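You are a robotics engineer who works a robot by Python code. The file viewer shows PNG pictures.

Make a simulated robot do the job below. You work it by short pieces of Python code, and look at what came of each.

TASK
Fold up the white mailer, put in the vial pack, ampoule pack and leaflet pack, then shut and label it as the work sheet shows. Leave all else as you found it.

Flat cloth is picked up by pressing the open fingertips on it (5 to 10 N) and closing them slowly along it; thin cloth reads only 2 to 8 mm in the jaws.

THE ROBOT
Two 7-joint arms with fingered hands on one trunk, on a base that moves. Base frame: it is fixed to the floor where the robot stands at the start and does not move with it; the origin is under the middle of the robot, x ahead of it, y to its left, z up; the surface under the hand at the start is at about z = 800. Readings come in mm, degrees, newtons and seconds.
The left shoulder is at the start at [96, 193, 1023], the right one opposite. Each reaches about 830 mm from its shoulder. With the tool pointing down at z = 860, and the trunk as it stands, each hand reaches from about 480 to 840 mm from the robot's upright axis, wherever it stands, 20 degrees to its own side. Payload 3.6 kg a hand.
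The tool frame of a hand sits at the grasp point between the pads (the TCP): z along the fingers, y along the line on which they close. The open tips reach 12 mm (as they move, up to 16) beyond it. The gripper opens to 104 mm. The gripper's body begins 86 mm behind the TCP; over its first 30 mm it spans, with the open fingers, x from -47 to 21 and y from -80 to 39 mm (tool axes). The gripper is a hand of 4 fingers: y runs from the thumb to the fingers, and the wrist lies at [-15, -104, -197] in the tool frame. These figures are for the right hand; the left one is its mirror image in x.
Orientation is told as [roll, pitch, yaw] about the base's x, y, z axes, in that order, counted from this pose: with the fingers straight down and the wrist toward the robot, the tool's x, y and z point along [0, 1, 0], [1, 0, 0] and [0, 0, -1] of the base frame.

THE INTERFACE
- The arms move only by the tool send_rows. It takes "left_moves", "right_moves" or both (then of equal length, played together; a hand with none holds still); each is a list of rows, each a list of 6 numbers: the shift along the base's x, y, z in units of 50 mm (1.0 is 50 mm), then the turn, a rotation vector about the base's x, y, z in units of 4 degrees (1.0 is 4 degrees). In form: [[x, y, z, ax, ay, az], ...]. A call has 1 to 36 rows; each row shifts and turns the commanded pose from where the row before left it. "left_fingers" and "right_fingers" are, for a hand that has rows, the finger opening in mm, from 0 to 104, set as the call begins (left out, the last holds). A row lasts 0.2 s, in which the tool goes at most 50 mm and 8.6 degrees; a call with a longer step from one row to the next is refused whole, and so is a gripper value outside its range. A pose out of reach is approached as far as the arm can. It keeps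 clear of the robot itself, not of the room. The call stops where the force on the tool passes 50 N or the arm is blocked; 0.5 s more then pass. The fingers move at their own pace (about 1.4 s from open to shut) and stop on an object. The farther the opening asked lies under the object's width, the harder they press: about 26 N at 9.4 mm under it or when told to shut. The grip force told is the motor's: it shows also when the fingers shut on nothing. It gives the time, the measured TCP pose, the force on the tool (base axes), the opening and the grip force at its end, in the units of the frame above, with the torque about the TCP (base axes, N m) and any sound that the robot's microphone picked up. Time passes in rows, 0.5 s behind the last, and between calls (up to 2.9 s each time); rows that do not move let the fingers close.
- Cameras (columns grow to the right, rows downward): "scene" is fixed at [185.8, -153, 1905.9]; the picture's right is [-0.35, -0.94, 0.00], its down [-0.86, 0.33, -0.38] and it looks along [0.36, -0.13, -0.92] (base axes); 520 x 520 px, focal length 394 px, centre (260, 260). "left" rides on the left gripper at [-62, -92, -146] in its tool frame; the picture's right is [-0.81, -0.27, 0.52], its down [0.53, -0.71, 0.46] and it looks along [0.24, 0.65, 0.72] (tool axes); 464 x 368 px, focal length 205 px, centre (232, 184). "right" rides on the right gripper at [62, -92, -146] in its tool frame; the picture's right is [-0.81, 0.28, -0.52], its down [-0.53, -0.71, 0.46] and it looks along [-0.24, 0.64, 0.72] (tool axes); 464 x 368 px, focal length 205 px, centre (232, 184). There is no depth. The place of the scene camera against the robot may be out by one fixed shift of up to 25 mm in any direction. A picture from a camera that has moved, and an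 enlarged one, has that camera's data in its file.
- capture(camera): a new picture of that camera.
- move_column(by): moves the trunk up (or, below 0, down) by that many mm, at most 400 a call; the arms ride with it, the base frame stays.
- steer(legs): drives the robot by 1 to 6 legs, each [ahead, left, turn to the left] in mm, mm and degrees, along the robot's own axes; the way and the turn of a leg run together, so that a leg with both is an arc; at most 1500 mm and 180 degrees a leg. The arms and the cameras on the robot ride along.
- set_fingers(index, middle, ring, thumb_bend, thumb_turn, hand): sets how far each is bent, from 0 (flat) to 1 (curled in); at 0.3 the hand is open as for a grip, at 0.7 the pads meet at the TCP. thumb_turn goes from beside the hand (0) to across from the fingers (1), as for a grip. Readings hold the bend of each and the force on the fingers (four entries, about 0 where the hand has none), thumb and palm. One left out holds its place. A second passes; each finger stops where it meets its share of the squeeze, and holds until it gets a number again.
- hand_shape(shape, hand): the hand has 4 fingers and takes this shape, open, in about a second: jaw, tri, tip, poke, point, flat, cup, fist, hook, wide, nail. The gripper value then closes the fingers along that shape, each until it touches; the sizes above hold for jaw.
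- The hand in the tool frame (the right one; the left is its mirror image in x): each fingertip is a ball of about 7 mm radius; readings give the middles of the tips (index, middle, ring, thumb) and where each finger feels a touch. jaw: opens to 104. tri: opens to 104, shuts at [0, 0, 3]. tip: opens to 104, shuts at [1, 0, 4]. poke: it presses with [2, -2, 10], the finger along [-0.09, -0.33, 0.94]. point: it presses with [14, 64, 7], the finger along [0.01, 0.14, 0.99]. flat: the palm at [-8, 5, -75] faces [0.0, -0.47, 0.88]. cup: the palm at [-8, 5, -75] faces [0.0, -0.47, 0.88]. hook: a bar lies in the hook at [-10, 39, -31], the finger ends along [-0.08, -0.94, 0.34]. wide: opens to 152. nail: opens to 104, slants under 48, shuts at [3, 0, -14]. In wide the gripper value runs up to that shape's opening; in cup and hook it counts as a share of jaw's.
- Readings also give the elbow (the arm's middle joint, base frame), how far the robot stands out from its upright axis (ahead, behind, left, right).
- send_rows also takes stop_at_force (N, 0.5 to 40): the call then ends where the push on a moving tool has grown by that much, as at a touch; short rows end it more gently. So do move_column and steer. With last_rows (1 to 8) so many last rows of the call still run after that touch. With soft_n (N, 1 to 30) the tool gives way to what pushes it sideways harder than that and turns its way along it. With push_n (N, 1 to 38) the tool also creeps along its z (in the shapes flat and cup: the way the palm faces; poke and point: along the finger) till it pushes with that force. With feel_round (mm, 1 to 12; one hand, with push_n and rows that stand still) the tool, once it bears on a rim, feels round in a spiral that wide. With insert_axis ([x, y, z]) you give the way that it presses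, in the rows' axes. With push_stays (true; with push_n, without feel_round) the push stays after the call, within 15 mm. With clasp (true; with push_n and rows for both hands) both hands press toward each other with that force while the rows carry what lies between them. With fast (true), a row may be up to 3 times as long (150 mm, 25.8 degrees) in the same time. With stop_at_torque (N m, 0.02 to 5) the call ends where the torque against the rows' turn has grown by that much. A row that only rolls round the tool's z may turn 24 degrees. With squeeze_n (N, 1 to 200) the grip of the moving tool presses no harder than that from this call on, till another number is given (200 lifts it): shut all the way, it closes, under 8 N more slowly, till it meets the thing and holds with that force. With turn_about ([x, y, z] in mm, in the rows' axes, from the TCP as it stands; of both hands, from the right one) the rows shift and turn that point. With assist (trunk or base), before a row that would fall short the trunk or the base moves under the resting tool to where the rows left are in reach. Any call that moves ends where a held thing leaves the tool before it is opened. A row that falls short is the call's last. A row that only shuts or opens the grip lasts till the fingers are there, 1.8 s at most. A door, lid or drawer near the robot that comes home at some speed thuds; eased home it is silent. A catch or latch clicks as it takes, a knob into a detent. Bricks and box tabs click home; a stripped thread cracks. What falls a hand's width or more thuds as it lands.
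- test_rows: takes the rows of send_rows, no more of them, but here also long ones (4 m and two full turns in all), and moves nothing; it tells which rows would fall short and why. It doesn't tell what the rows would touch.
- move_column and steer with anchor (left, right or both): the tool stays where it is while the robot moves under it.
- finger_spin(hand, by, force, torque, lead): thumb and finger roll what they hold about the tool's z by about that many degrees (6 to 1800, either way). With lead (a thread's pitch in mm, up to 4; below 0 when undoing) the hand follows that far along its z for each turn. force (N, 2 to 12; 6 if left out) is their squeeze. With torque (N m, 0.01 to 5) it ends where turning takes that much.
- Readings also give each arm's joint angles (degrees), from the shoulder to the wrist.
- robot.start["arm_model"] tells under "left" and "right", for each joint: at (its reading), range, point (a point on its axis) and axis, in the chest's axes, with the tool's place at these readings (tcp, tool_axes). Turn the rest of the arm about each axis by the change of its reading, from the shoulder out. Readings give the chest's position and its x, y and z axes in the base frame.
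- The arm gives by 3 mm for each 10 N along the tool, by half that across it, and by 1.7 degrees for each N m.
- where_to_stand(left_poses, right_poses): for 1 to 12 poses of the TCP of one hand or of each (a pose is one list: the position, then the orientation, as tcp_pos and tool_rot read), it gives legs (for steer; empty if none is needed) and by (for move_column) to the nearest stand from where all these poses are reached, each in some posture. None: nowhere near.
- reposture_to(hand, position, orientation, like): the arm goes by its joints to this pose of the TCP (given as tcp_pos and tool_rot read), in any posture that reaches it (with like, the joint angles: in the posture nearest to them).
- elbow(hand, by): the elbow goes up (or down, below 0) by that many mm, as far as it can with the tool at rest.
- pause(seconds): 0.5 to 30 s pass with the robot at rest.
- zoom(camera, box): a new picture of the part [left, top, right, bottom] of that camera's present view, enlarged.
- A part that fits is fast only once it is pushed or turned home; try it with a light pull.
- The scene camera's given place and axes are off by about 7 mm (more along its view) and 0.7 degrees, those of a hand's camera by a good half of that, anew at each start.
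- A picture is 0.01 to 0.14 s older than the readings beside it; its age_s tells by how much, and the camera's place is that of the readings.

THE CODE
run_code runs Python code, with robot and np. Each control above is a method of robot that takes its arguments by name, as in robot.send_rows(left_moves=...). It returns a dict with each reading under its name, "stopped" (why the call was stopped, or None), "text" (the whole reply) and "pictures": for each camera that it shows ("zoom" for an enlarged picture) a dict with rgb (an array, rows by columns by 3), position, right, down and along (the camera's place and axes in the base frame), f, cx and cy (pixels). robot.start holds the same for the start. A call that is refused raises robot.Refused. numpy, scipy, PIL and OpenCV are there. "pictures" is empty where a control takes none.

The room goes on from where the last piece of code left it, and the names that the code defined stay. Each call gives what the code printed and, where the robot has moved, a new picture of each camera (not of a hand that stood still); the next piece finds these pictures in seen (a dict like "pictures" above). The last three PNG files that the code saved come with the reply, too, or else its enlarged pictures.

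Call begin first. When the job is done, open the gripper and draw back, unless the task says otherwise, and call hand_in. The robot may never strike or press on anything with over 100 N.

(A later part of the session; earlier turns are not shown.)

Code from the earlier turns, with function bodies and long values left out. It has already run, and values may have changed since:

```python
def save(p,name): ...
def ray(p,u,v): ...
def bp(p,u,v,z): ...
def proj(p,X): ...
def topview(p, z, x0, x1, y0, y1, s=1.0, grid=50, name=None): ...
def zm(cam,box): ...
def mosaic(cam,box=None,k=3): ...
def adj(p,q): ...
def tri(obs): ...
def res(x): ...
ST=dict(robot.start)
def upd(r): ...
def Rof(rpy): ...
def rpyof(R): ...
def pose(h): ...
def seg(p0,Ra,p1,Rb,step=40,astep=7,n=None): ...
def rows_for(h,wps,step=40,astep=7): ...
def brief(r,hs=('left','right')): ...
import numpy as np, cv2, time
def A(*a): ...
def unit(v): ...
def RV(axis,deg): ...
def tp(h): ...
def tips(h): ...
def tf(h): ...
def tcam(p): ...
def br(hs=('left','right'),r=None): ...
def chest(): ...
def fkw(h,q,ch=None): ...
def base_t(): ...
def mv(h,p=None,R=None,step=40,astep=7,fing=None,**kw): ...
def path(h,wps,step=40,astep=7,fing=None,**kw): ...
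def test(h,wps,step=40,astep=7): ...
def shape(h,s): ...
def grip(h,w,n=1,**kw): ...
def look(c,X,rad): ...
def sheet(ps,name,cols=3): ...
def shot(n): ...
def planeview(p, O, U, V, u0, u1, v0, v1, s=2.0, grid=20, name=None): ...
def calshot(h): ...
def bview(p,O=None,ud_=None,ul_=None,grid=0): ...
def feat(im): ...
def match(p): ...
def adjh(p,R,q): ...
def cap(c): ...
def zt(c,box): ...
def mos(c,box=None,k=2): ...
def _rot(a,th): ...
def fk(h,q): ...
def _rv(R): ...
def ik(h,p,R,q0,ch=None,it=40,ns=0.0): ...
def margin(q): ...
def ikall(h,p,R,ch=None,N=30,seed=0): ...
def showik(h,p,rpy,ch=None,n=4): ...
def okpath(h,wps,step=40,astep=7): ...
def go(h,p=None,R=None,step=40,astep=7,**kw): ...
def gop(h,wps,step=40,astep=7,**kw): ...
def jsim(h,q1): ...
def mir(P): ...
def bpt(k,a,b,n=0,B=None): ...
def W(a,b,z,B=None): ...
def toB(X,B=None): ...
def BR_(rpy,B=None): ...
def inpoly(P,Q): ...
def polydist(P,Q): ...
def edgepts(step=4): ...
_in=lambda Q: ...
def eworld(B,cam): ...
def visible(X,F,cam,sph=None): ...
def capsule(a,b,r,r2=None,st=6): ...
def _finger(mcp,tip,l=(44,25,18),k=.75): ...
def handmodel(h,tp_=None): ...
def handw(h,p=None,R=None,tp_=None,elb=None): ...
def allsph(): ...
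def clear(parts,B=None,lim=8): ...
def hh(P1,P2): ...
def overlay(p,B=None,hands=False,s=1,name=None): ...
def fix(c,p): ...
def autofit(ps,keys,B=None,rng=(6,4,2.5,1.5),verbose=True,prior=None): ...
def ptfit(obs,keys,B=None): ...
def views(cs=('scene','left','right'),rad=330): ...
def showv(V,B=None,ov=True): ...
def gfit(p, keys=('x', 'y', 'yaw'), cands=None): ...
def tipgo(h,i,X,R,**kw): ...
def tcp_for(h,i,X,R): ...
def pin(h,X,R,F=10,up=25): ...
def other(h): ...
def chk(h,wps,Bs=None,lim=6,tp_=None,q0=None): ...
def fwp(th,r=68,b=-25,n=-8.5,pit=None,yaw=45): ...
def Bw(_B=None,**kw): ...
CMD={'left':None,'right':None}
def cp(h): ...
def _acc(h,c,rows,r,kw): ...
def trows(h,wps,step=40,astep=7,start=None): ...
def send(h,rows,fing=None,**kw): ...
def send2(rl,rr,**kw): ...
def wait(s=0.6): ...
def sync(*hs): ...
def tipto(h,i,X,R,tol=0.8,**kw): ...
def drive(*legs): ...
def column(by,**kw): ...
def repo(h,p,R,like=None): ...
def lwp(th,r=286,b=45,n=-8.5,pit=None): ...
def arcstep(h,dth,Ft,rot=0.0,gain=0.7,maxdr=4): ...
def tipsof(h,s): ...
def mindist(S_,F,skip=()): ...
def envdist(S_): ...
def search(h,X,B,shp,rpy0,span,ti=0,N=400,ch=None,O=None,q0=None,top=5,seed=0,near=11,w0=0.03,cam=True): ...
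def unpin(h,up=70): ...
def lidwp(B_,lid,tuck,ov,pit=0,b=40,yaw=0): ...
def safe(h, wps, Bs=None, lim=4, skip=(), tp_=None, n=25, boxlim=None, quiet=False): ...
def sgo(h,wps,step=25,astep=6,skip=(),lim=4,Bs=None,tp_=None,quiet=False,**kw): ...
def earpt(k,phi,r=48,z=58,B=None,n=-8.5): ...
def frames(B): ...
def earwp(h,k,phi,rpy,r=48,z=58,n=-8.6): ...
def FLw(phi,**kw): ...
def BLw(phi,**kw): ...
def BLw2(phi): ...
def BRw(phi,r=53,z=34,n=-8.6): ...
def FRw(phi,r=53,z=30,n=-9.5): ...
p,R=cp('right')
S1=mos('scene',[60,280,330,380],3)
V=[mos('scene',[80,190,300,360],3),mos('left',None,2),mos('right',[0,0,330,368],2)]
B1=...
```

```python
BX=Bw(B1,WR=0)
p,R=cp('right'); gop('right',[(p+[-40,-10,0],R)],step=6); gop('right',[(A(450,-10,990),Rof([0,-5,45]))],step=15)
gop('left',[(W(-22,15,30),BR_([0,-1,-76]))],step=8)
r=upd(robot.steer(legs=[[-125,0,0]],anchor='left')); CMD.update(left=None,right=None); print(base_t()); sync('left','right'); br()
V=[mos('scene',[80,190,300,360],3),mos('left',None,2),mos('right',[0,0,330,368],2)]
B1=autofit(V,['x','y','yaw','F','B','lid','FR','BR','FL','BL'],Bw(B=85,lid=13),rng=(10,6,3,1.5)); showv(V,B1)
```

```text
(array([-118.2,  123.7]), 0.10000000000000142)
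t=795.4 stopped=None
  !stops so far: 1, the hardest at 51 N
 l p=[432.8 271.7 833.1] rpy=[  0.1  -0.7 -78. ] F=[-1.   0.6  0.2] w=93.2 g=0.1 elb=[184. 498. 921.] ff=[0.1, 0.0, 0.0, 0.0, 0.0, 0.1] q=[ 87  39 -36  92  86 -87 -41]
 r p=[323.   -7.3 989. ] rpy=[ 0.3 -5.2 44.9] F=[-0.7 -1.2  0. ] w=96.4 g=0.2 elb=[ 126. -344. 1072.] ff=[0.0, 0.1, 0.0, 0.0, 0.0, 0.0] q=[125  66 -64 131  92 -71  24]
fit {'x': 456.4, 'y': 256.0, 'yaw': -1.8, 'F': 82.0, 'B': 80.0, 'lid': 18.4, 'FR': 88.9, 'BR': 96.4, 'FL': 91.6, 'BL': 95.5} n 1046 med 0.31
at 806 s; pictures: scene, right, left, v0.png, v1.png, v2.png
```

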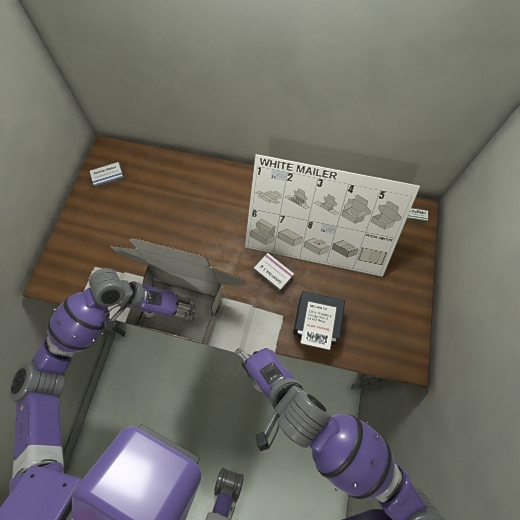

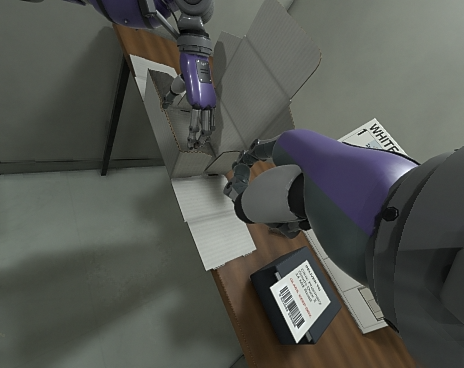

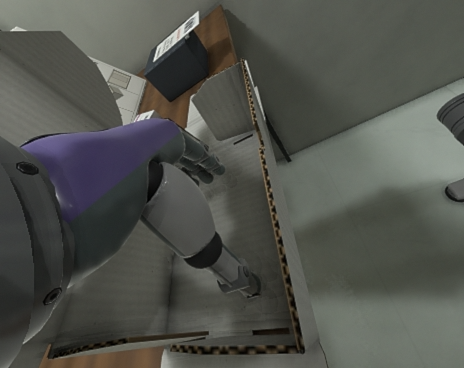

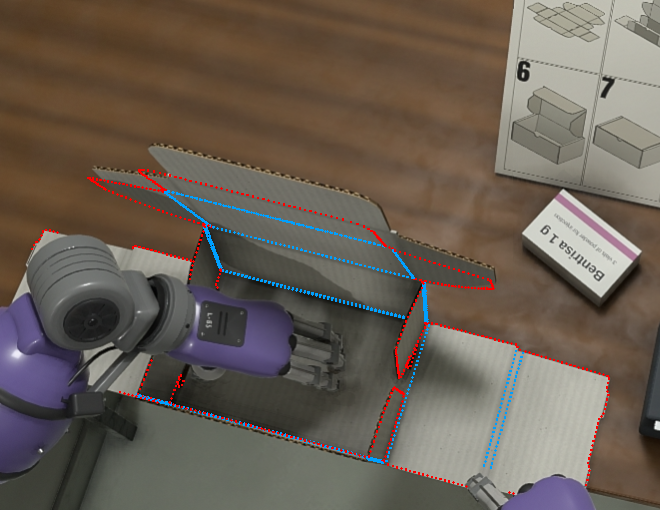

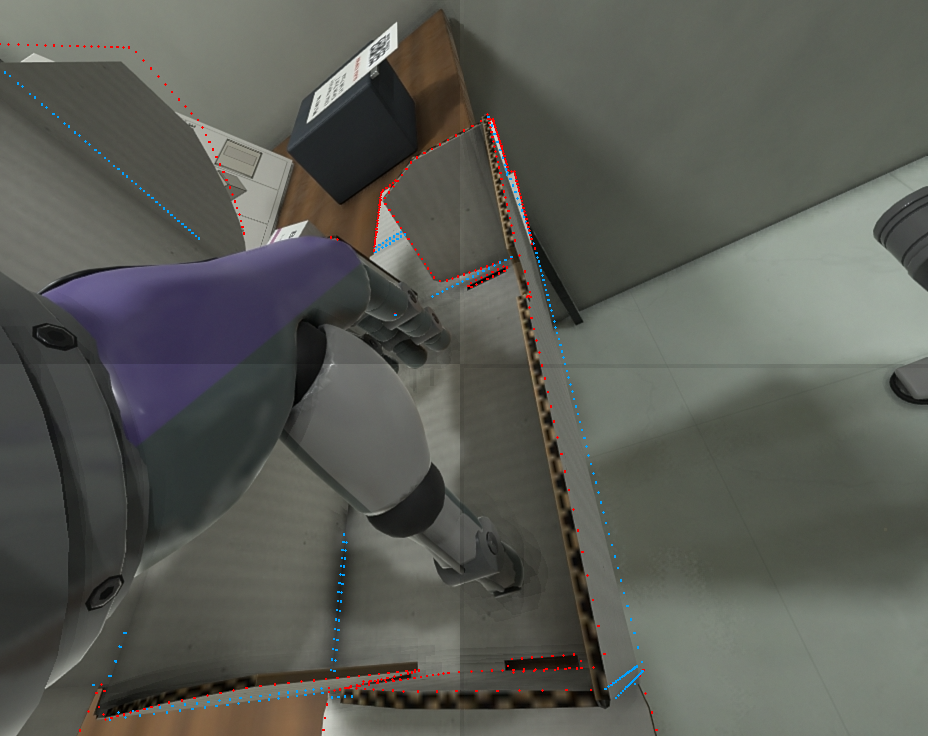

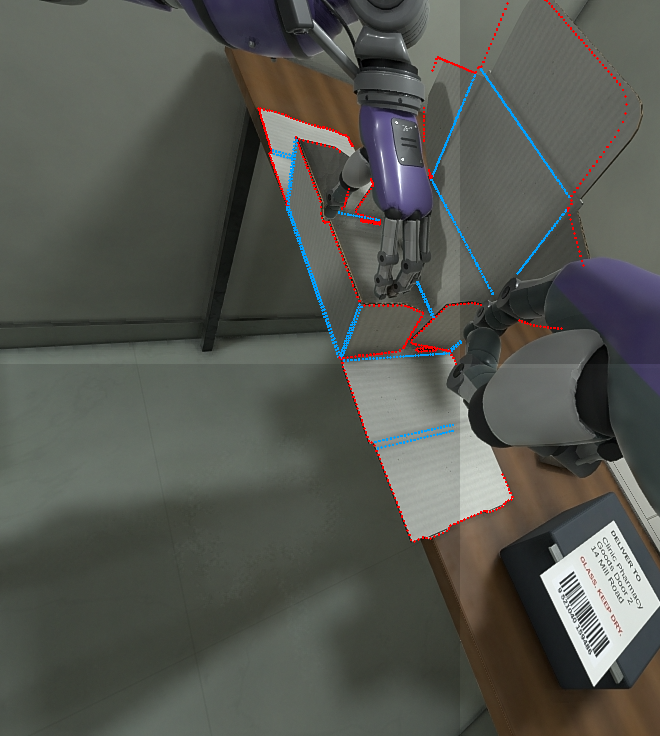

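```python
BX=autofit(V,['x','y','yaw','F','B','lid'],Bw(B1,lid=13,F=83),rng=(4,3,1.5))
pin('left',W(-14,24,0),BR_([0,-1,-76]),F=24,up=15); print(clear(handw('left'),lim=12))
def Sw(h,k,th,a=None,r=70,n=-8.6,yaw=38):
    sb=1 if k=='L' else -1; B=Bw(**{k:th}); a=np.interp(th,[0,20,60],[-62,-60,-45]) if a is None else a
    return tcp_for(h,0,bpt(k,a,sb*(109+r),n,B),BR_([0,np.interp(th,[0,30,90],[-66,-62,-48]),-sb*np.interp(th,[0,90],[yaw-10,yaw+15])])),B
arc=[Sw('right','R',t) for t in (0,10,20,30,45,60,75,89)]
chk('right',[a[0] for a in arc],[a[1] for a in arc],lim=8); print([round(envdist(np.concatenate(list(handw('right',*a[0]).values())))) for a in arc]); print(clear(handw('left'),arc[-1][1],20))
R_=arc[0][0][1]
app=[tcp_for('right',0,W(-110,-190,60),BR_([0,-45,35])),tcp_for('right',0,W(-105,-200,-24),R_),tcp_for('right',0,W(-63,-179,-24),R_)]
safe('right',app); print(okpath('right',app+[a[0] for a in arc]))
```

```text
fit {'x': 456.3, 'y': 256.0, 'yaw': -1.7, 'F': 82.3, 'B': 80.1, 'lid': 12.9} n 1249 med 0.37
t=814.3 stopped=None
  !left joints allow a turn about the tool's z of: [130.0, -200.0]
  !stops so far: 1, the hardest at 51 N
 l p=[443.5 278.7 813. ] rpy=[  0.6  -2.  -77.9] F=[-4.1  2.8 23.6] w=94.6 g=0.0 elb=[181. 498. 913.] ff=[0.0, 14.4, 0.0, 0.0, 10.6, 0.0] q=[ 85  39 -36  88  85 -85 -46]
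[[ -5.1 -35.8   9.9]
 [ 10.9 -32.3   9.6]
 [ 26.1 -29.2  12.8]
 [-27.2  78.7   8.2]]
{'index-base': 1.5, 'index-table': 4.8, 'middle-base': 1.2, 'middle-table': 4.5, 'ring-base': 4.4, 'ring-table': 7.7, 'thumb-base': -0.7, 'thumb-FL': 11.5, 'thumb-table': 2.6}
0 err0 [  33   40  -45  109 -112  -32  138] elb [ -17. -253.  805.] {'index-R': -5.6, 'index-Rs': 5.1} (140, 'index', 'index')
1 err0 [  35   43  -46  112 -109  -29  138] elb [  -9. -268.  817.] {'index-R': -6.4, 'index-Rs': 2.1, 'index-Ri': 7.5} (138, 'index', 'index')
2 err0 [  37   46  -46  114 -105  -26  138] elb [  -1. -280.  829.] {'index-R': -8.3, 'index-Rs': -0.6, 'index-Ri': 4.3} (134, 'index', 'index')
3 err0 [  40   48  -46  116 -102  -23  137] elb [   9. -289.  838.] {'index-R': -6.6, 'index-Rs': -3.6, 'index-Ri': 0.2} (129, 'index', 'index')
4 err0 [ 42  49 -43 119 -91 -13 130] elb [  17. -293.  844.] {'index-R': -3.4, 'index-Rs': -2.4, 'index-Ri': -1.1} (119, 'index', 'index')
5 err0 [ 52  53 -49 120 -69 -10 115] elb [  47. -306.  868.] {'index-R': 0.2, 'index-Rs': 0.7, 'index-Ri': 3.3} (106, 'index', 'index')
6 err0 [ 66  57 -61 121 -53 -11 106] elb [  80. -316.  900.] {'index-R': 0.2, 'index-Rs': 4.5, 'index-Ri': 7.0} (92, 'index', 'index')
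7 err0 [ 79  57 -73 121 -42 -10 102] elb [ 109. -318.  928.] {'index-FR': 4.3, 'index-R': 0.2} (77, 'index', 'index')
[4, 4, 13, 19, 22, 28, 37, 44]
{'index-base': 1.5, 'index-table': 4.8, 'middle-base': 1.2, 'middle-table': 4.5, 'ring-base': 4.4, 'ring-table': 7.7, 'thumb-base': -0.7, 'thumb-FL': 11.5, 'thumb-table': 2.6}
right near: {'index-env': (5, 2), 'index-box': (5, 2)} q_end [ 16   5  -7 105 -45  25  49]
right hand would fall short: row 3, 4, 5, 6, 7, 8, 9, 10 (row 3: joint 4 at its end (1 is at the shoulder); short by 29.0 mm and 7.0 degrees; another posture of the arm reaches the last pose; with assist the robot looks for a place from which the rows are in reach)
False
at 815 s; pictures: scene, left
```

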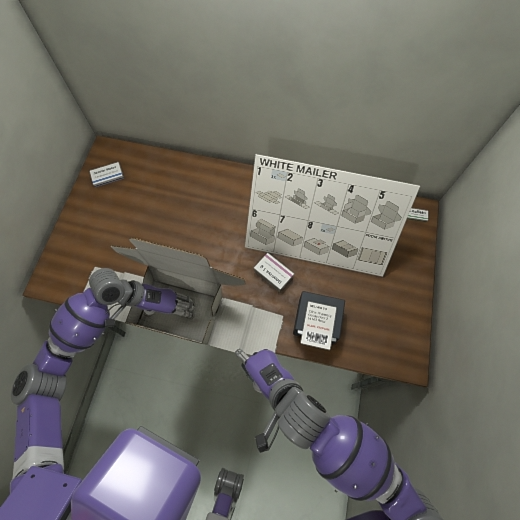

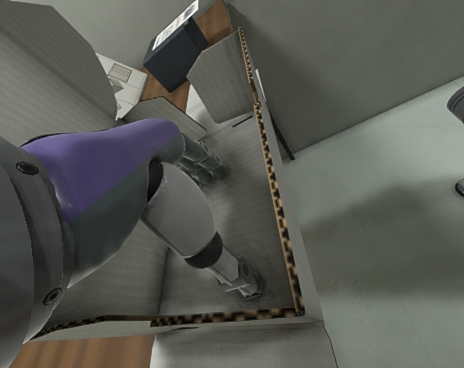

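```python
def Sw(h,k,th,a=None,r=64,n=-8.6,yaw=38):
    sb=1 if k=='L' else -1; B=Bw(**{k:th}); a=np.interp(th,[0,20,60],[-62,-61,-45]) if a is None else a
    return tcp_for(h,0,bpt(k,a,sb*(109+r),n,B),BR_([0,np.interp(th,[0,30,90],[-70,-66,-46]),-sb*np.interp(th,[0,90],[yaw-10,yaw+20])])),B
arc=[Sw('right','R',t) for t in (0,8,16,24,32,40,50,60)]
R_=arc[0][0][1]
app=[tcp_for('right',0,W(-105,-100,90),BR_([0,-5,42])),tcp_for('right',0,W(-110,-90,-25),BR_([0,-15,38])),tcp_for('right',0,W(-110,-120,-40),BR_([0,-50,32])),tcp_for('right',0,W(-100,-185,-28),R_),tcp_for('right',0,W(-64,-173,-24),R_)]
assert okpath('right',app+[a[0] for a in arc])
sgo('right',app[:4],step=20,astep=5); sync('right'); br('right')
go('right',*app[4],step=6,stop_at_force=4); print(ST['stopped'],toB(tips('right')[0]))
assert not ST['stopped']
gop('right',[a[0] for a in arc],step=5); br()
V=[mos('scene',[80,190,300,360],3),cap('left'),mos('right',[0,0,330,368],2)]
B1=autofit(V,['x','y','yaw','R','Rs','FR','BR'],Bw(R=60),rng=(10,6,3,1.5)); showv(V,B1)
```

```text
right near: {} q_end [  53   48  -80  105 -104  -60  137]
t=825.9 stopped=None
  !stops so far: 1, the hardest at 51 N
 r p=[338.9  53.3 717.3] rpy=[  0.1 -70.1  26.2] F=[0.4 0.1 0.6] w=96.4 g=0.1 elb=[  63. -280.  848.] ff=[0.0, 0.0, 0.1, 0.0, 0.0, 0.1] q=[  58   48  -87  105 -101  -64  135]
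None [ -66.  -175.3  -26.4]
t=833.8 stopped=None
  !right joints allow a turn about the tool's z of: [160.0, -100.0]
  !stops so far: 1, the hardest at 51 N
 l p=[442.3 277.7 812.5] rpy=[  0.7  -2.1 -78.1] F=[-3.2  3.3 24.9] w=94.0 g=0.0 elb=[181. 497. 911.] ff=[0.0, 13.6, 0.0, 0.0, 11.6, 0.0] q=[ 85  39 -36  88  85 -85 -46]
 r p=[390.7  70.7 800.6] rpy=[  0.  -56.1  45.9] F=[-0.2 -1.1 -1.6] w=96.4 g=0.1 elb=[ 101. -322.  928.] ff=[1.8, 0.0, 0.1, 0.0, 0.1, 0.1] q=[ 79  59 -84 116 -88 -26 144]
fit {'x': 455.9, 'y': 255.6, 'yaw': -1.8, 'R': 60.1, 'Rs': -0.8, 'FR': 87.5, 'BR': 96.2} n 990 med 0.3
at 839 s; pictures: scene, right, v0.png, v1.png, v2.png
```

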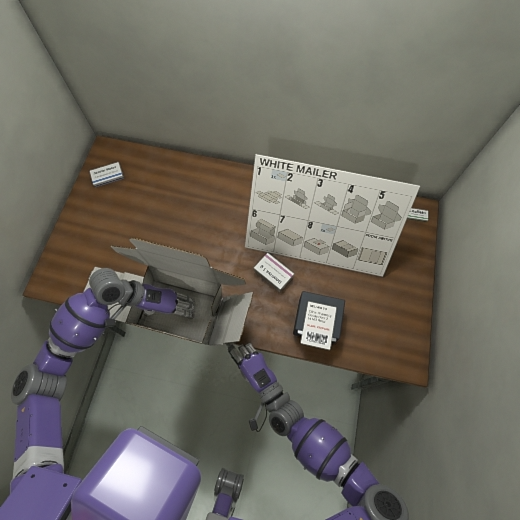

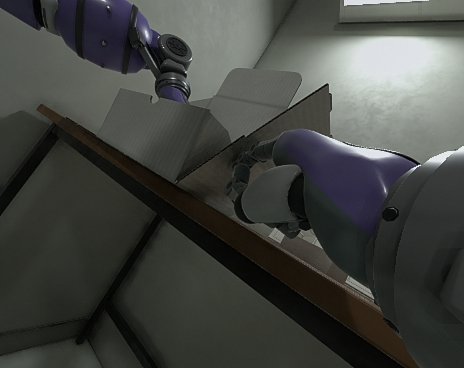

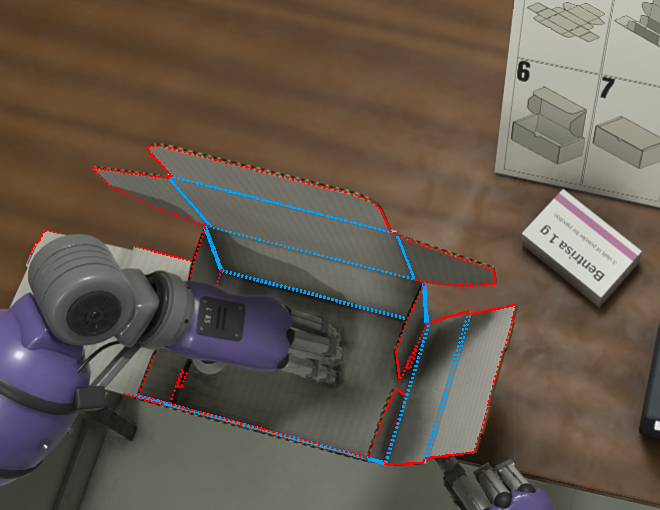

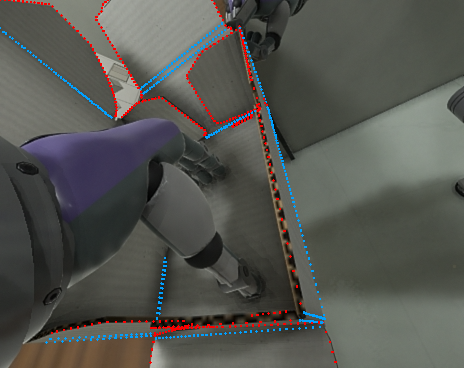

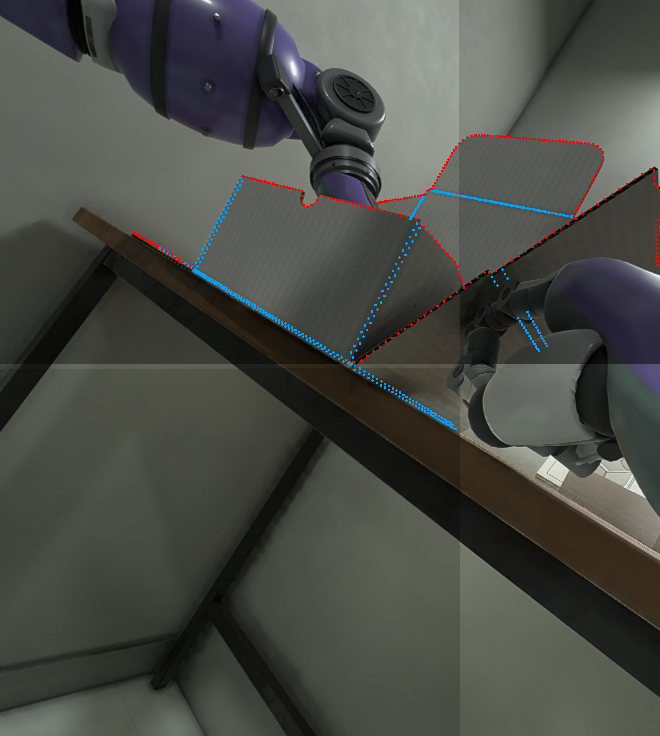

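```python
BX=Bw(B1,Rs=0)
def Sw2(th): 
    B=Bw(R=th); return tcp_for('right',0,bpt('R',-40,-(109+66),-8.6,B),BR_([0,np.interp(th,[45,90],[-56,-38]),50]))
gop('right',[Sw2(t) for t in (68,76,84,89,91)],step=4); br()
V=[look('scene',W(0,-100,80),150),cap('left'),cap('right')]
B1=autofit(V,['R','Rs','FR','BR'],Bw(R=89),rng=(8,5,3,1.5)); a=[overlay(v,B1) for v in V]
gop('right',[Sw2(t) for t in (80,70,60,50,44)],step=6); br('right')
V=[look('scene',W(0,-100,80),150),cap('left'),cap('right')]
B1=autofit(V,['x','y','yaw','R','Rs','FR','BR','F'],Bw(R=58),rng=(12,8,5,3,1.5)); sheet(a+[overlay(v,B1) for v in V],'a.png')
```

```text
t=845.0 stopped=None
  !right joints allow a turn about the tool's z of: [130.0, -290.0]
  !stops so far: 1, the hardest at 51 N
 l p=[443.6 279.3 812.2] rpy=[  0.8  -1.7 -78.1] F=[-2.5  4.  24.2] w=92.9 g=0.1 elb=[184. 498. 915.] ff=[0.0, 13.4, 0.0, 0.0, 10.6, 0.0] q=[ 85  39 -36  88  85 -85 -46]
 r p=[389.   92.4 828.8] rpy=[  0.1 -38.3  47.9] F=[-0.5 -2.2  1.7] w=96.4 g=0.0 elb=[ 156. -321. 1018.] ff=[2.7, 0.0, 0.0, 0.1, 0.0, 0.0] q=[ 115   58 -108  126  -23  -24  100]
fit {'R': 90.6, 'Rs': 0.8, 'FR': 91.4, 'BR': 96.3} n 769 med 0.37
t=851.7 stopped=None
  !right joints allow a turn about the tool's z of: [170.0, -100.0]
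  !stops so far: 1, the hardest at 51 N
 r p=[397.1  57.8 789.4] rpy=[ -0.2 -56.   48.2] F=[-0.1  0.7  0.3] w=0.2 g=0.2 elb=[  97. -327.  924.] ff=[0.0, 0.0, 0.0, 0.0, 0.0, 0.0] q=[  76   60  -79  112 -104  -24  160]
fit {'x': 456.5, 'y': 256.1, 'yaw': -1.8, 'R': 62.5, 'Rs': 0.6, 'FR': 90.4, 'BR': 96.1, 'F': 80.8} n 888 med 0.33
at 854 s; pictures: scene, right, a.png
```

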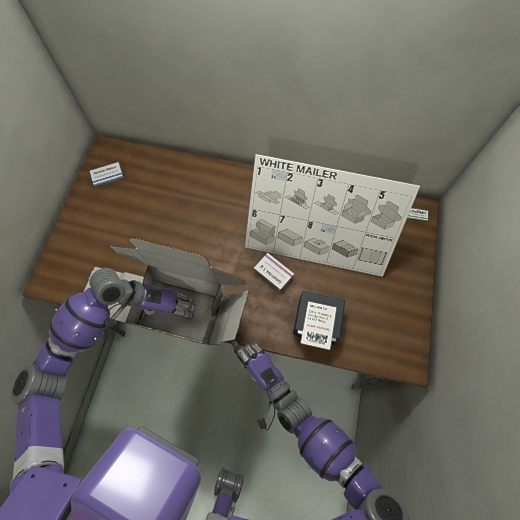

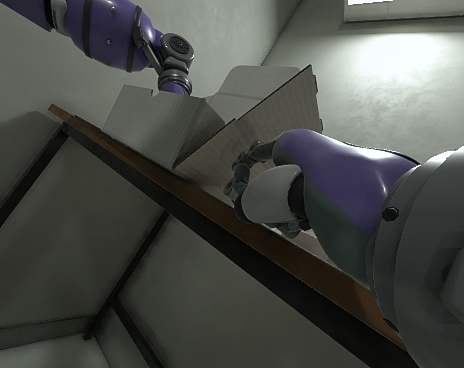

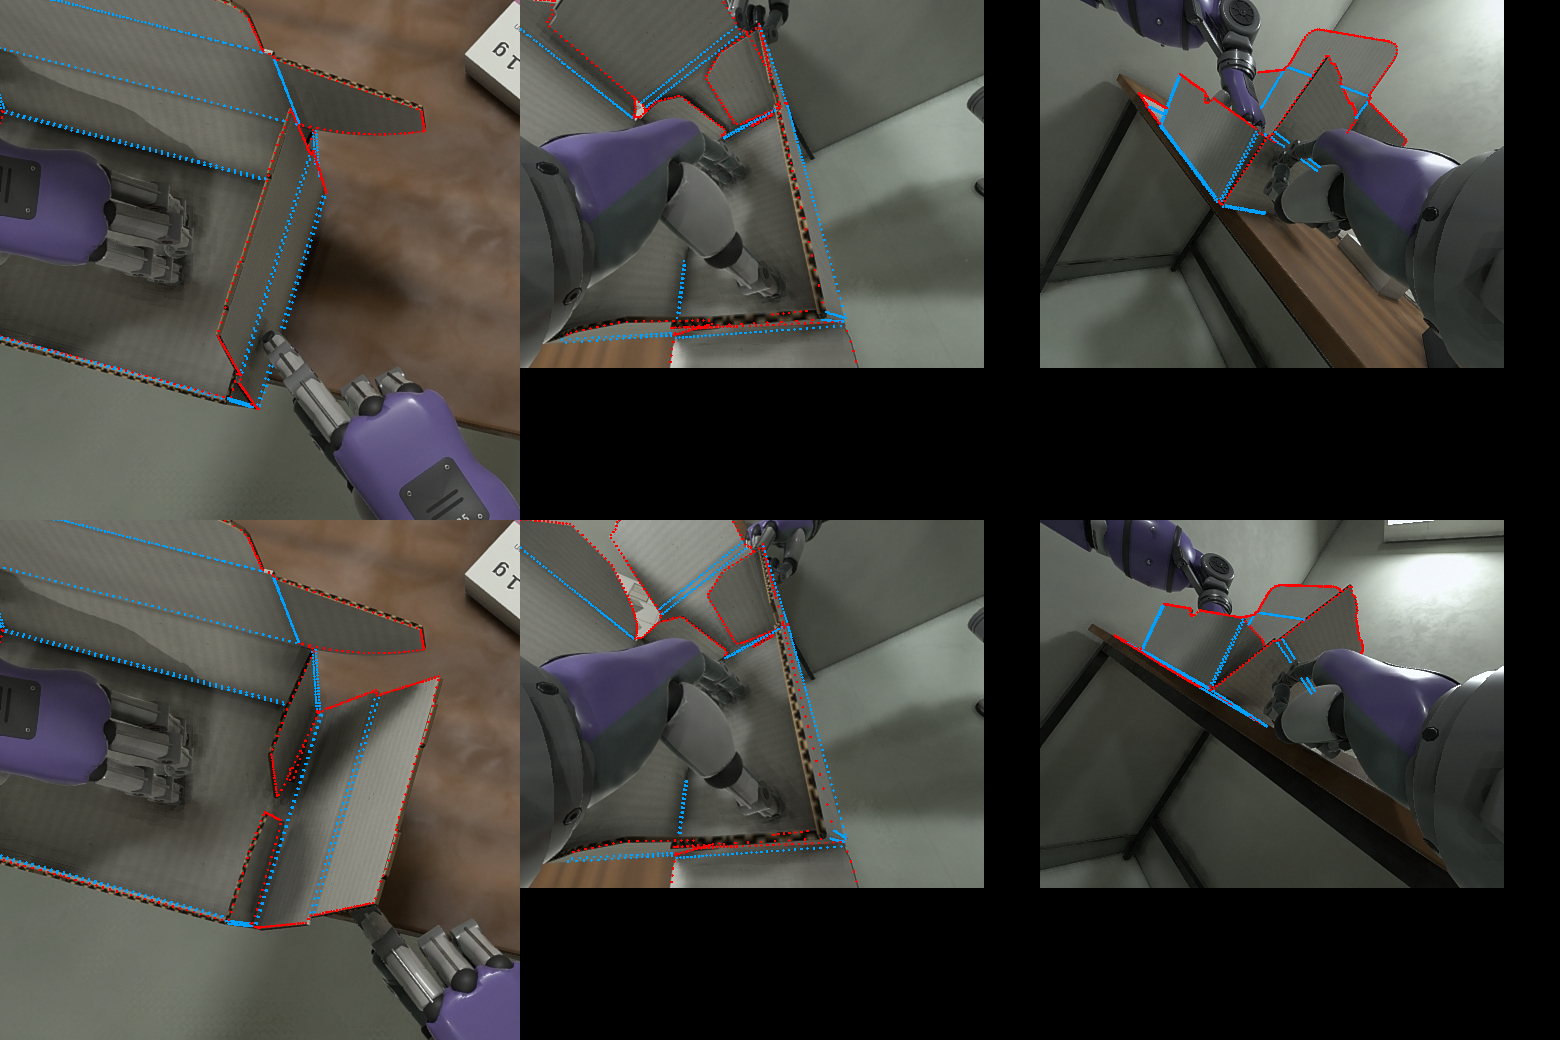

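```python
BX=Bw(B1,Rs=0,F=82)
R_=BR_([0,-30,42])
sgo('right',[tcp_for('right',0,W(-100,-175,50),BR_([0,-45,45])),tcp_for('right',0,W(-110,-50,68),R_)],step=15,astep=4); sync('right')
go('right',*tcp_for('right',0,W(-76,-50,68),R_),step=2.5,stop_at_force=2.5); print(toB(tips('right')[0]),ST['right_finger forces'],ST['stopped'])
go('right',*tcp_for('right',0,W(-105,-50,68),R_),step=6); br('right')
unpin('left',14); grip('left',36); 
RpL=BR_([0,-1,-78]); print(clear(handw('left',W(-14,52,12),RpL),lim=12))
pin('left',W(-14,52,0),RpL,F=18,up=14); print(clear(handw('left'),lim=12))
V=[look('scene',W(0,-50,60),200),cap('left'),cap('right')]
B1=autofit(V,['x','y','yaw','R','FR','BR','F','B'],Bw(F=87),rng=(6,4,1.5)); sheet([overlay(v,B1) for v in V],'a.png')
```

```text
right near: {} q_end [ 98  42 -89 142   4 -63  71]
[-75.6 -50.7  68.9] [1.4, 0.0, 0.0, 0.0, 0.0, 0.0] None
t=866.7 stopped=None
  !right joints allow a turn about the tool's z of: [90.0, -330.0]
  !stops so far: 1, the hardest at 51 N
 r p=[319.  162.7 841. ] rpy=[  0.3 -29.9  40.1] F=[-1.   0.4  0.7] w=95.8 g=0.1 elb=[ 200. -260.  957.] ff=[0.0, 0.1, 0.0, 0.1, 0.0, 0.0] q=[101  42 -90 141   4 -62  73]
{'index-base': -0.6, 'index-table': 2.7, 'middle-base': 0.0, 'middle-table': 3.3, 'ring-base': 4.1, 'ring-table': 7.4, 'thumb-base': -0.1, 'thumb-FL': -5.4, 'thumb-table': 3.2}
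t=875.8 stopped=None
  !left joints allow a turn about the tool's z of: [120.0, -120.0]
  !stops so far: 1, the hardest at 51 N
 l p=[443.7 309.7 815.5] rpy=[  0.   -0.2 -79.5] F=[ 0.6  0.3 18.6] w=36.9 g=0.0 elb=[182. 505. 922.] ff=[0.0, 0.2, 0.0, 0.0, 17.6, 0.0] q=[ 86  41 -35  85  87 -88 -50]
[[-15.4  27.3   9.7]
 [  1.   32.5   9.7]
 [ 18.4  33.9  13.7]
 [-19.8  78.3   9.8]]
{'index-base': 1.3, 'index-table': 4.6, 'middle-base': 1.3, 'middle-table': 4.6, 'ring-base': 5.3, 'ring-table': 8.6, 'thumb-base': 0.9, 'thumb-FL': -5.3, 'thumb-table': 4.2}
fit {'x': 454.9, 'y': 255.3, 'yaw': -1.7, 'R': 63.1, 'FR': 91.5, 'BR': 96.4, 'F': 89.5, 'B': 79.8} n 959 med 0.38
at 876 s; pictures: scene, right, left, a.png
```

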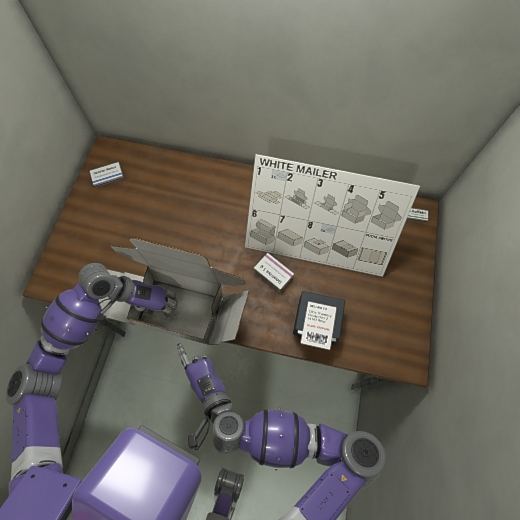

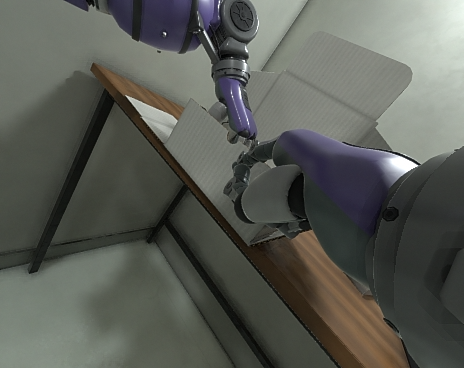

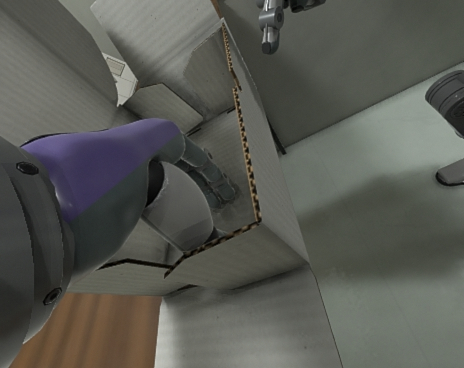

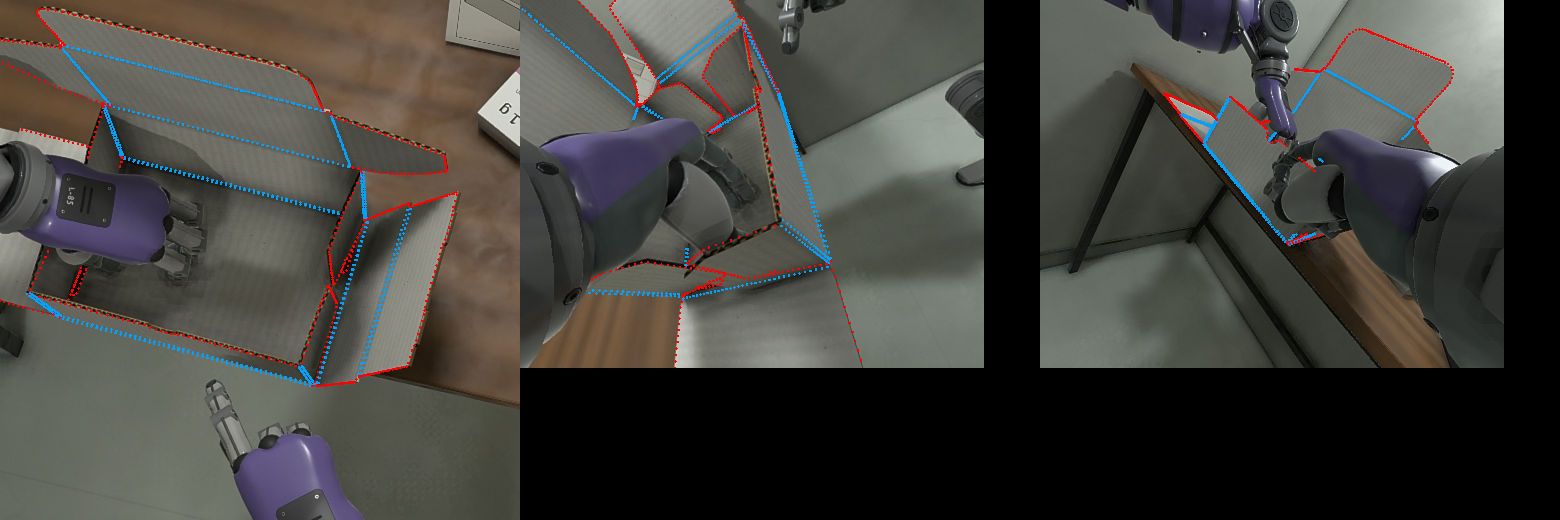

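```python
BX=Bw(B1,x=455.8,y=255.7)
unpin('left',14); print(clear(handw('left',W(-14,41,12),RpL),lim=12))
pin('left',W(-14,41,0),RpL,F=18,up=14); print(clear(handw('left'),lim=12))
sgo('right',[(W(-130,-200,120),BR_([0,-25,60]))]); shape('right','jaw'); 
JT={}
for w in (100,85,70,55,40,25,12,0):
    grip('right',w); JT[w]=np.array(ST['right_fingertips']); print(w,ST['right_gripper_width'],ST['right_fingertips'])
grip('right',100); sync('right')
```

```text
{'index-base': 0.0, 'index-table': 3.3, 'middle-base': -0.2, 'middle-table': 3.1, 'ring-base': 4.1, 'ring-table': 7.4, 'thumb-base': -0.6, 'thumb-FL': 5.6, 'thumb-table': 2.7}
t=881.4 stopped=None
  !left joints allow a turn about the tool's z of: [120.0, -120.0]
  !stops so far: 1, the hardest at 51 N
 l p=[444.2 297.3 815.8] rpy=[  0.4  -0.4 -79.4] F=[-1.   1.1 16.9] w=35.8 g=0.2 elb=[181. 500. 918.] ff=[0.1, 0.0, 0.0, 0.0, 16.9, 0.0] q=[ 86  39 -35  86  86 -88 -49]
[[-13.6  15.3  10. ]
 [  3.1  19.7   9.9]
 [ 20.2  21.9  14.3]
 [-17.5  65.6  11. ]]
{'index-base': 1.6, 'index-table': 4.9, 'middle-base': 1.5, 'middle-table': 4.8, 'ring-base': 5.9, 'ring-table': 9.2, 'thumb-base': 2.1, 'thumb-FL': 6.2, 'thumb-table': 5.4}
right near: {} q_end [ 134   70 -100  138   72  -26   22]
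100 97.7 [[5.3, 56.9, 3.6], [-11.1, 57.6, 3.8], [-28.2, 58.4, -0.1], [-0.5, -58.1, 2.0]]
85 86.5 [[5.6, 48.9, 4.1], [-10.9, 48.9, 4.2], [-27.0, 49.8, 0.0], [0.3, -50.6, 3.6]]
70 68.7 [[6.1, 40.1, 4.0], [-11.3, 41.6, 4.2], [-27.0, 42.8, -0.1], [0.2, -40.7, 4.3]]
55 54.0 [[6.3, 33.1, 3.7], [-11.6, 34.9, 4.0], [-27.2, 35.3, -1.0], [-0.4, -35.4, 2.7]]
40 39.6 [[6.2, 27.7, 4.0], [-10.9, 25.8, 4.1], [-26.9, 28.5, 0.4], [-0.3, -27.0, 3.0]]
25 25.9 [[6.2, 18.8, 4.1], [-10.0, 20.1, 3.6], [-27.0, 19.6, 0.1], [0.3, -20.3, 2.1]]
12 13.0 [[5.7, 11.1, 3.8], [-11.0, 13.1, 4.1], [-27.4, 14.1, 0.0], [0.1, -10.6, 1.8]]
0 0.0 [[6.8, 3.7, 4.2], [-10.7, 1.5, 2.7], [-27.6, 3.3, 1.7], [-0.4, -3.1, 2.5]]
at 896 s; pictures: scene, right, left
```

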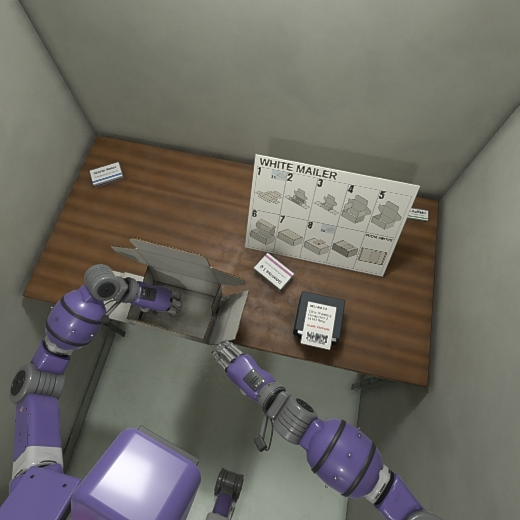

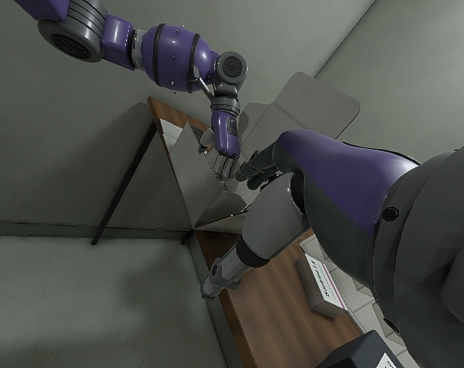

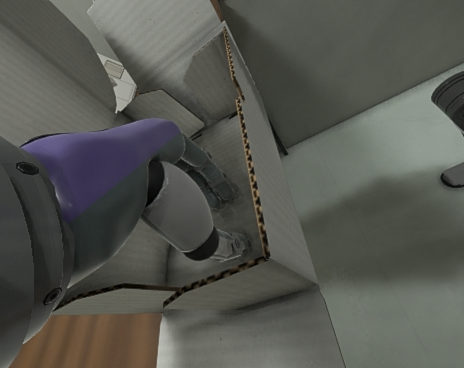

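```python
def jt(h,w):
    ks=sorted(JT); t=np.array([[np.interp(w,ks,[JT[k][i][j] for k in ks]) for j in range(3)] for i in range(4)])
    if h=='left': t[:,0]*=-1
    return t
def rollwp(h,k,th,psi,r=58,pit=None,w=None,zt=None,a0=-10,tb=117.9,dn=0):
    sb=1 if k=='L' else -1; s1=min(psi*0.8,90) if psi<112 else 90
    B=Bw(**{k:th,k+'s':s1,k+'i':psi-s1}); M=toB(bpt(k+'i',a0+11,sb*(204+r),-8.6+dn,B))
    if zt is not None:
        db=tb-sb*M[1]; dz=M[2]-zt; w=np.hypot(db,dz)-14.8; pit=-np.degrees(np.arctan2(dz,db))+0.6
    R=BR_([0,pit,-sb*90]); t=jt(h,w)
    return (W(*M)-R@t[1],R),B,w,pit
PA=[rollwp('right','R',th,ps,pit=-48,w=85) for th,ps in((63,0),(72,4),(82,8),(90,12),(90,25),(90,40),(90,55),(90,66))]
PB=[rollwp('right','R',90,ps,r=r,zt=z) for ps,r,z in((76,58,52),(88,58,55),(100,57,55),(112,56,53),(124,55,50),(136,54,46),(148,53,42),(158,53,39),(168,53,37),(180,53,36))]
q=None
o=showik('right',*PA[0][0],n=3); q0=[x[1] for x in o if x[1][5]<0 and x[1][4]>0][0]
for w_ in PA+PB:
    print('w %.0f pit %.0f env %.0f'%(w_[2],w_[3],envdist(np.concatenate(list(handw('right',*w_[0],jt('right',w_[2])).values())))),end=' '); chk('right',[w_[0]],[w_[1]],lim=5,tp_=jt('right',w_[2]),q0=q0)
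print([clear(handw('left'),w_[1],15) for w_ in PB[1:5]])
```

```text
right [439.  34. 901.] [  0. -48.  88.] 
   m=55 [110  50 -85  78  -9  60  83] elb [ 184. -292. 1003.]
   m=51 [ 94  47 -59  78 -29  64  96] elb [ 176. -281.  952.]
   m=39 [ 79  35 -27  78 -55  76 110] elb [ 172. -237.  887.]
w 85 pit -48 env 40 0 err0 [ 77  31 -21  78 120 -79 -68] elb [ 173. -222.  875.] {'index-Ri': -1.2, 'middle-Ri': 0.2, 'ring-Ri': 0.9} (183, 'index', 'index')
w 85 pit -48 env 53 0 err0 [ 78  29 -23  81 118 -76 -65] elb [ 180. -213.  875.] {'index-Ri': 0.3, 'middle-Ri': 0.2, 'ring-Ri': 1.8} (163, 'index', 'index')
w 85 pit -48 env 60 0 err0 [ 80  27 -25  82 116 -73 -62] elb [ 188. -200.  875.] {'index-Ri': 0.3, 'middle-Ri': 0.2, 'ring-Ri': 2.7} (138, 'index', 'index')
w 85 pit -48 env 62 0 err0 [ 80  25 -27  83 114 -70 -61] elb [ 194. -188.  874.] {'index-Ri': 0.3, 'middle-Ri': 0.2, 'ring-Ri': 3.4} (115, 'index', 'palm')
w 85 pit -48 env 59 0 err0 [ 81  23 -28  83 113 -69 -61] elb [ 197. -181.  873.] {'index-Ri': 0.3, 'middle-Ri': 0.2, 'ring-Ri': 4.0} (101, 'index', 'palm')
w 85 pit -48 env 53 0 err0 [ 80  22 -29  82 112 -68 -61] elb [ 198. -172.  870.] {'index-Ri': 0.3, 'middle-Ri': 0.2, 'ring-Ri': 4.4} (84, 'index', 'palm')
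w 85 pit -48 env 43 0 err0 [ 80  20 -30  81 111 -67 -62] elb [ 198. -164.  865.] {'index-Ri': 0.3, 'middle-Ri': 0.2, 'ring-Ri': 4.5} (68, 'index', 'palm')
w 85 pit -48 env 35 0 err0 [ 79  19 -30  81 110 -66 -63] elb [ 197. -158.  862.] {'index-Ri': 0.3, 'middle-Ri': 0.2, 'ring-Ri': 4.4, 'thumb-R': 3.3} (57, 'index', 'palm')
w 78 pit -42 env 48 0 err0 [ 83  20 -34  82 106 -66 -58] elb [ 207. -162.  875.] {'index-Ri': 0.0, 'middle-Ri': 0.2, 'ring-Ri': 4.4, 'thumb-FR': 4.7, 'thumb-R': -0.4} (49, 'index', 'index')
w 72 pit -32 env 51 0 err0 [ 88  21 -39  83 100 -68 -51] elb [ 221. -165.  897.] {'index-Ri': -0.3, 'middle-Ri': 0.2, 'ring-Ri': 4.5, 'thumb-FR': 3.4, 'thumb-R': -1.6} (41, 'index', 'index')
w 66 pit -24 env 51 0 err0 [ 92  21 -44  82  96 -70 -46] elb [ 233. -162.  915.] {'index-Ri': -0.5, 'middle-Ri': 0.2, 'ring-Ri': 4.5, 'thumb-FR': 3.8, 'thumb-R': -1.2} (36, 'index', 'index')
w 59 pit -17 env 49 0 err0 [ 96  20 -48  82  92 -72 -42] elb [ 241. -157.  929.] {'index-Ri': -0.7, 'middle-Ri': 0.2, 'ring-Ri': 4.3, 'thumb-FR': 4.9, 'thumb-R': -0.1} (33, 'index', 'index')
w 53 pit -12 env 46 0 err0 [ 98  19 -50  81  90 -75 -40] elb [ 247. -152.  938.] {'index-Ri': -0.5, 'middle-Ri': 0.2, 'ring-Ri': 4.0, 'thumb-R': 0.4} (31, 'index', 'index')
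w 45 pit -9 env 42 0 err0 [ 99  19 -52  80  88 -76 -39] elb [ 250. -149.  943.] {'index-Ri': 0.8, 'middle-Ri': 0.2, 'ring-Ri': 4.1, 'thumb-FR': 4.0, 'thumb-R': -1.0} (31, 'index', 'index')
w 37 pit -7 env 38 0 err0 [100  19 -53  80  87 -77 -39] elb [ 251. -147.  945.] {'index-Ri': 1.2, 'middle-Ri': 0.2, 'ring-Ri': 3.5, 'thumb-FR': 3.6, 'thumb-R': -1.4} (34, 'index', 'index')
w 29 pit -4 env 35 0 err0 [100  18 -54  80  86 -78 -38] elb [ 252. -147.  947.] {'index-Ri': -0.4, 'middle-Ri': 0.2, 'ring-Ri': 1.6, 'thumb-FR': 4.9, 'thumb-R': -0.1} (39, 'index', 'index')
w 20 pit -2 env 33 0 err0 [101  18 -55  79  85 -79 -38] elb [ 254. -146.  951.] {'index-Ri': -1.4, 'middle-Ri': 0.2, 'ring-Ri': 0.9, 'thumb-FR': 4.2, 'thumb-R': -0.9} (44, 'index', 'index')
w 9 pit 1 env 31 0 err0 [102  18 -56  79  84 -81 -36] elb [ 257. -142.  957.] {'index-FR': 1.1, 'index-Ri': -0.9, 'middle-FR': 3.5, 'middle-BR': 1.9, 'middle-Ri': 0.2, 'ring-BR': -1.7, 'ring-Ri': 1.5, 'thumb-FR': 0.1, 'thumb-R': -4.9, 'thumb-Ri': 2.0} (48, 'index', 'index')
[{'index-base': 1.1, 'index-Ri': 14.4, 'index-table': 4.4, 'middle-base': -0.2, 'middle-table': 3.1, 'ring-base': 4.1, 'ring-table': 7.4, 'thumb-base': 0.1, 'thumb-FL': 6.6, 'thumb-table': 3.4}, {'index-base': 1.1, 'index-Ri': 10.0, 'index-table': 4.4, 'middle-base': -0.2, 'middle-table': 3.1, 'ring-base': 4.1, 'ring-table': 7.4, 'thumb-base': 0.1, 'thumb-FL': 6.6, 'thumb-table': 3.4}, {'index-base': 1.1, 'index-Ri': 8.6, 'index-table': 4.4, 'middle-base': -0.2, 'middle-table': 3.1, 'ring-base': 4.1, 'ring-Ri': 14.2, 'ring-table': 7.4, 'thumb-base': 0.1, 'thumb-FL': 6.6, 'thumb-table': 3.4}, {'index-base': 1.1, 'index-Ri': 14.0, 'index-table': 4.4, 'middle-base': -0.2, 'middle-table': 3.1, 'ring-base': 4.1, 'ring-table': 7.4, 'thumb-base': 0.1, 'thumb-FL': 6.6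, 'thumb-table': 3.4}]
at 896 s; pictures: none, as the robot has not moved
```

```python
grip('right',85)
p0,R0_=PA[0][0]
sgo('right',[(A(370,5,905),BR_([0,-38,78])),(p0+[0,-22,-6],R0_)],step=15,astep=4); sync('right'); br('right')
gop('right',[w[0] for w in PA[:4]],step=5); br()
gop('right',[w[0] for w in PA[4:7]],step=4); br()
def V3(X,rad=170): return [look('scene',X,rad),cap('left'),cap('right')]
V=V3(W(0,-70,80)); 
B1=autofit(V,['x','y','yaw','R','Rs','Ri','FR','BR','B'],PA[6][1],rng=(8,5,3,1.5)); sheet([overlay(v,B1) for v in V]+[v['rgb'] for v in V],'a.png')
```

```text
right near: {'middle-box': (9, 0), 'ring-box': (-3, 0)} q_end [ 96  49 -63  76 156 -66 -88]
Traceback (most recent call last):
  File "code97", line 4, in <module>
    sgo('right',[(A(370,5,905),BR_([0,-38,78])),(p0+[0,-22,-6],R0_)],step=15,astep=4); sync('right'); br('right')
    ~~~^^^^^^^^^^^^^^^^^^^^^^^^^^^^^^^^^^^^^^^^^^^^^^^^^^^^^^^^^^^^^^^^^^^^^^^^^^^^^^
  File "code66", line 23, in sgo
    assert safe(h,wps,Bs,lim,skip,tp_,quiet=quiet),'too near'
           ~~~~^^^^^^^^^^^^^^^^^^^^^^^^^^^^^^^^^^^
AssertionError: too near
at 897 s; pictures: scene, right, left
```

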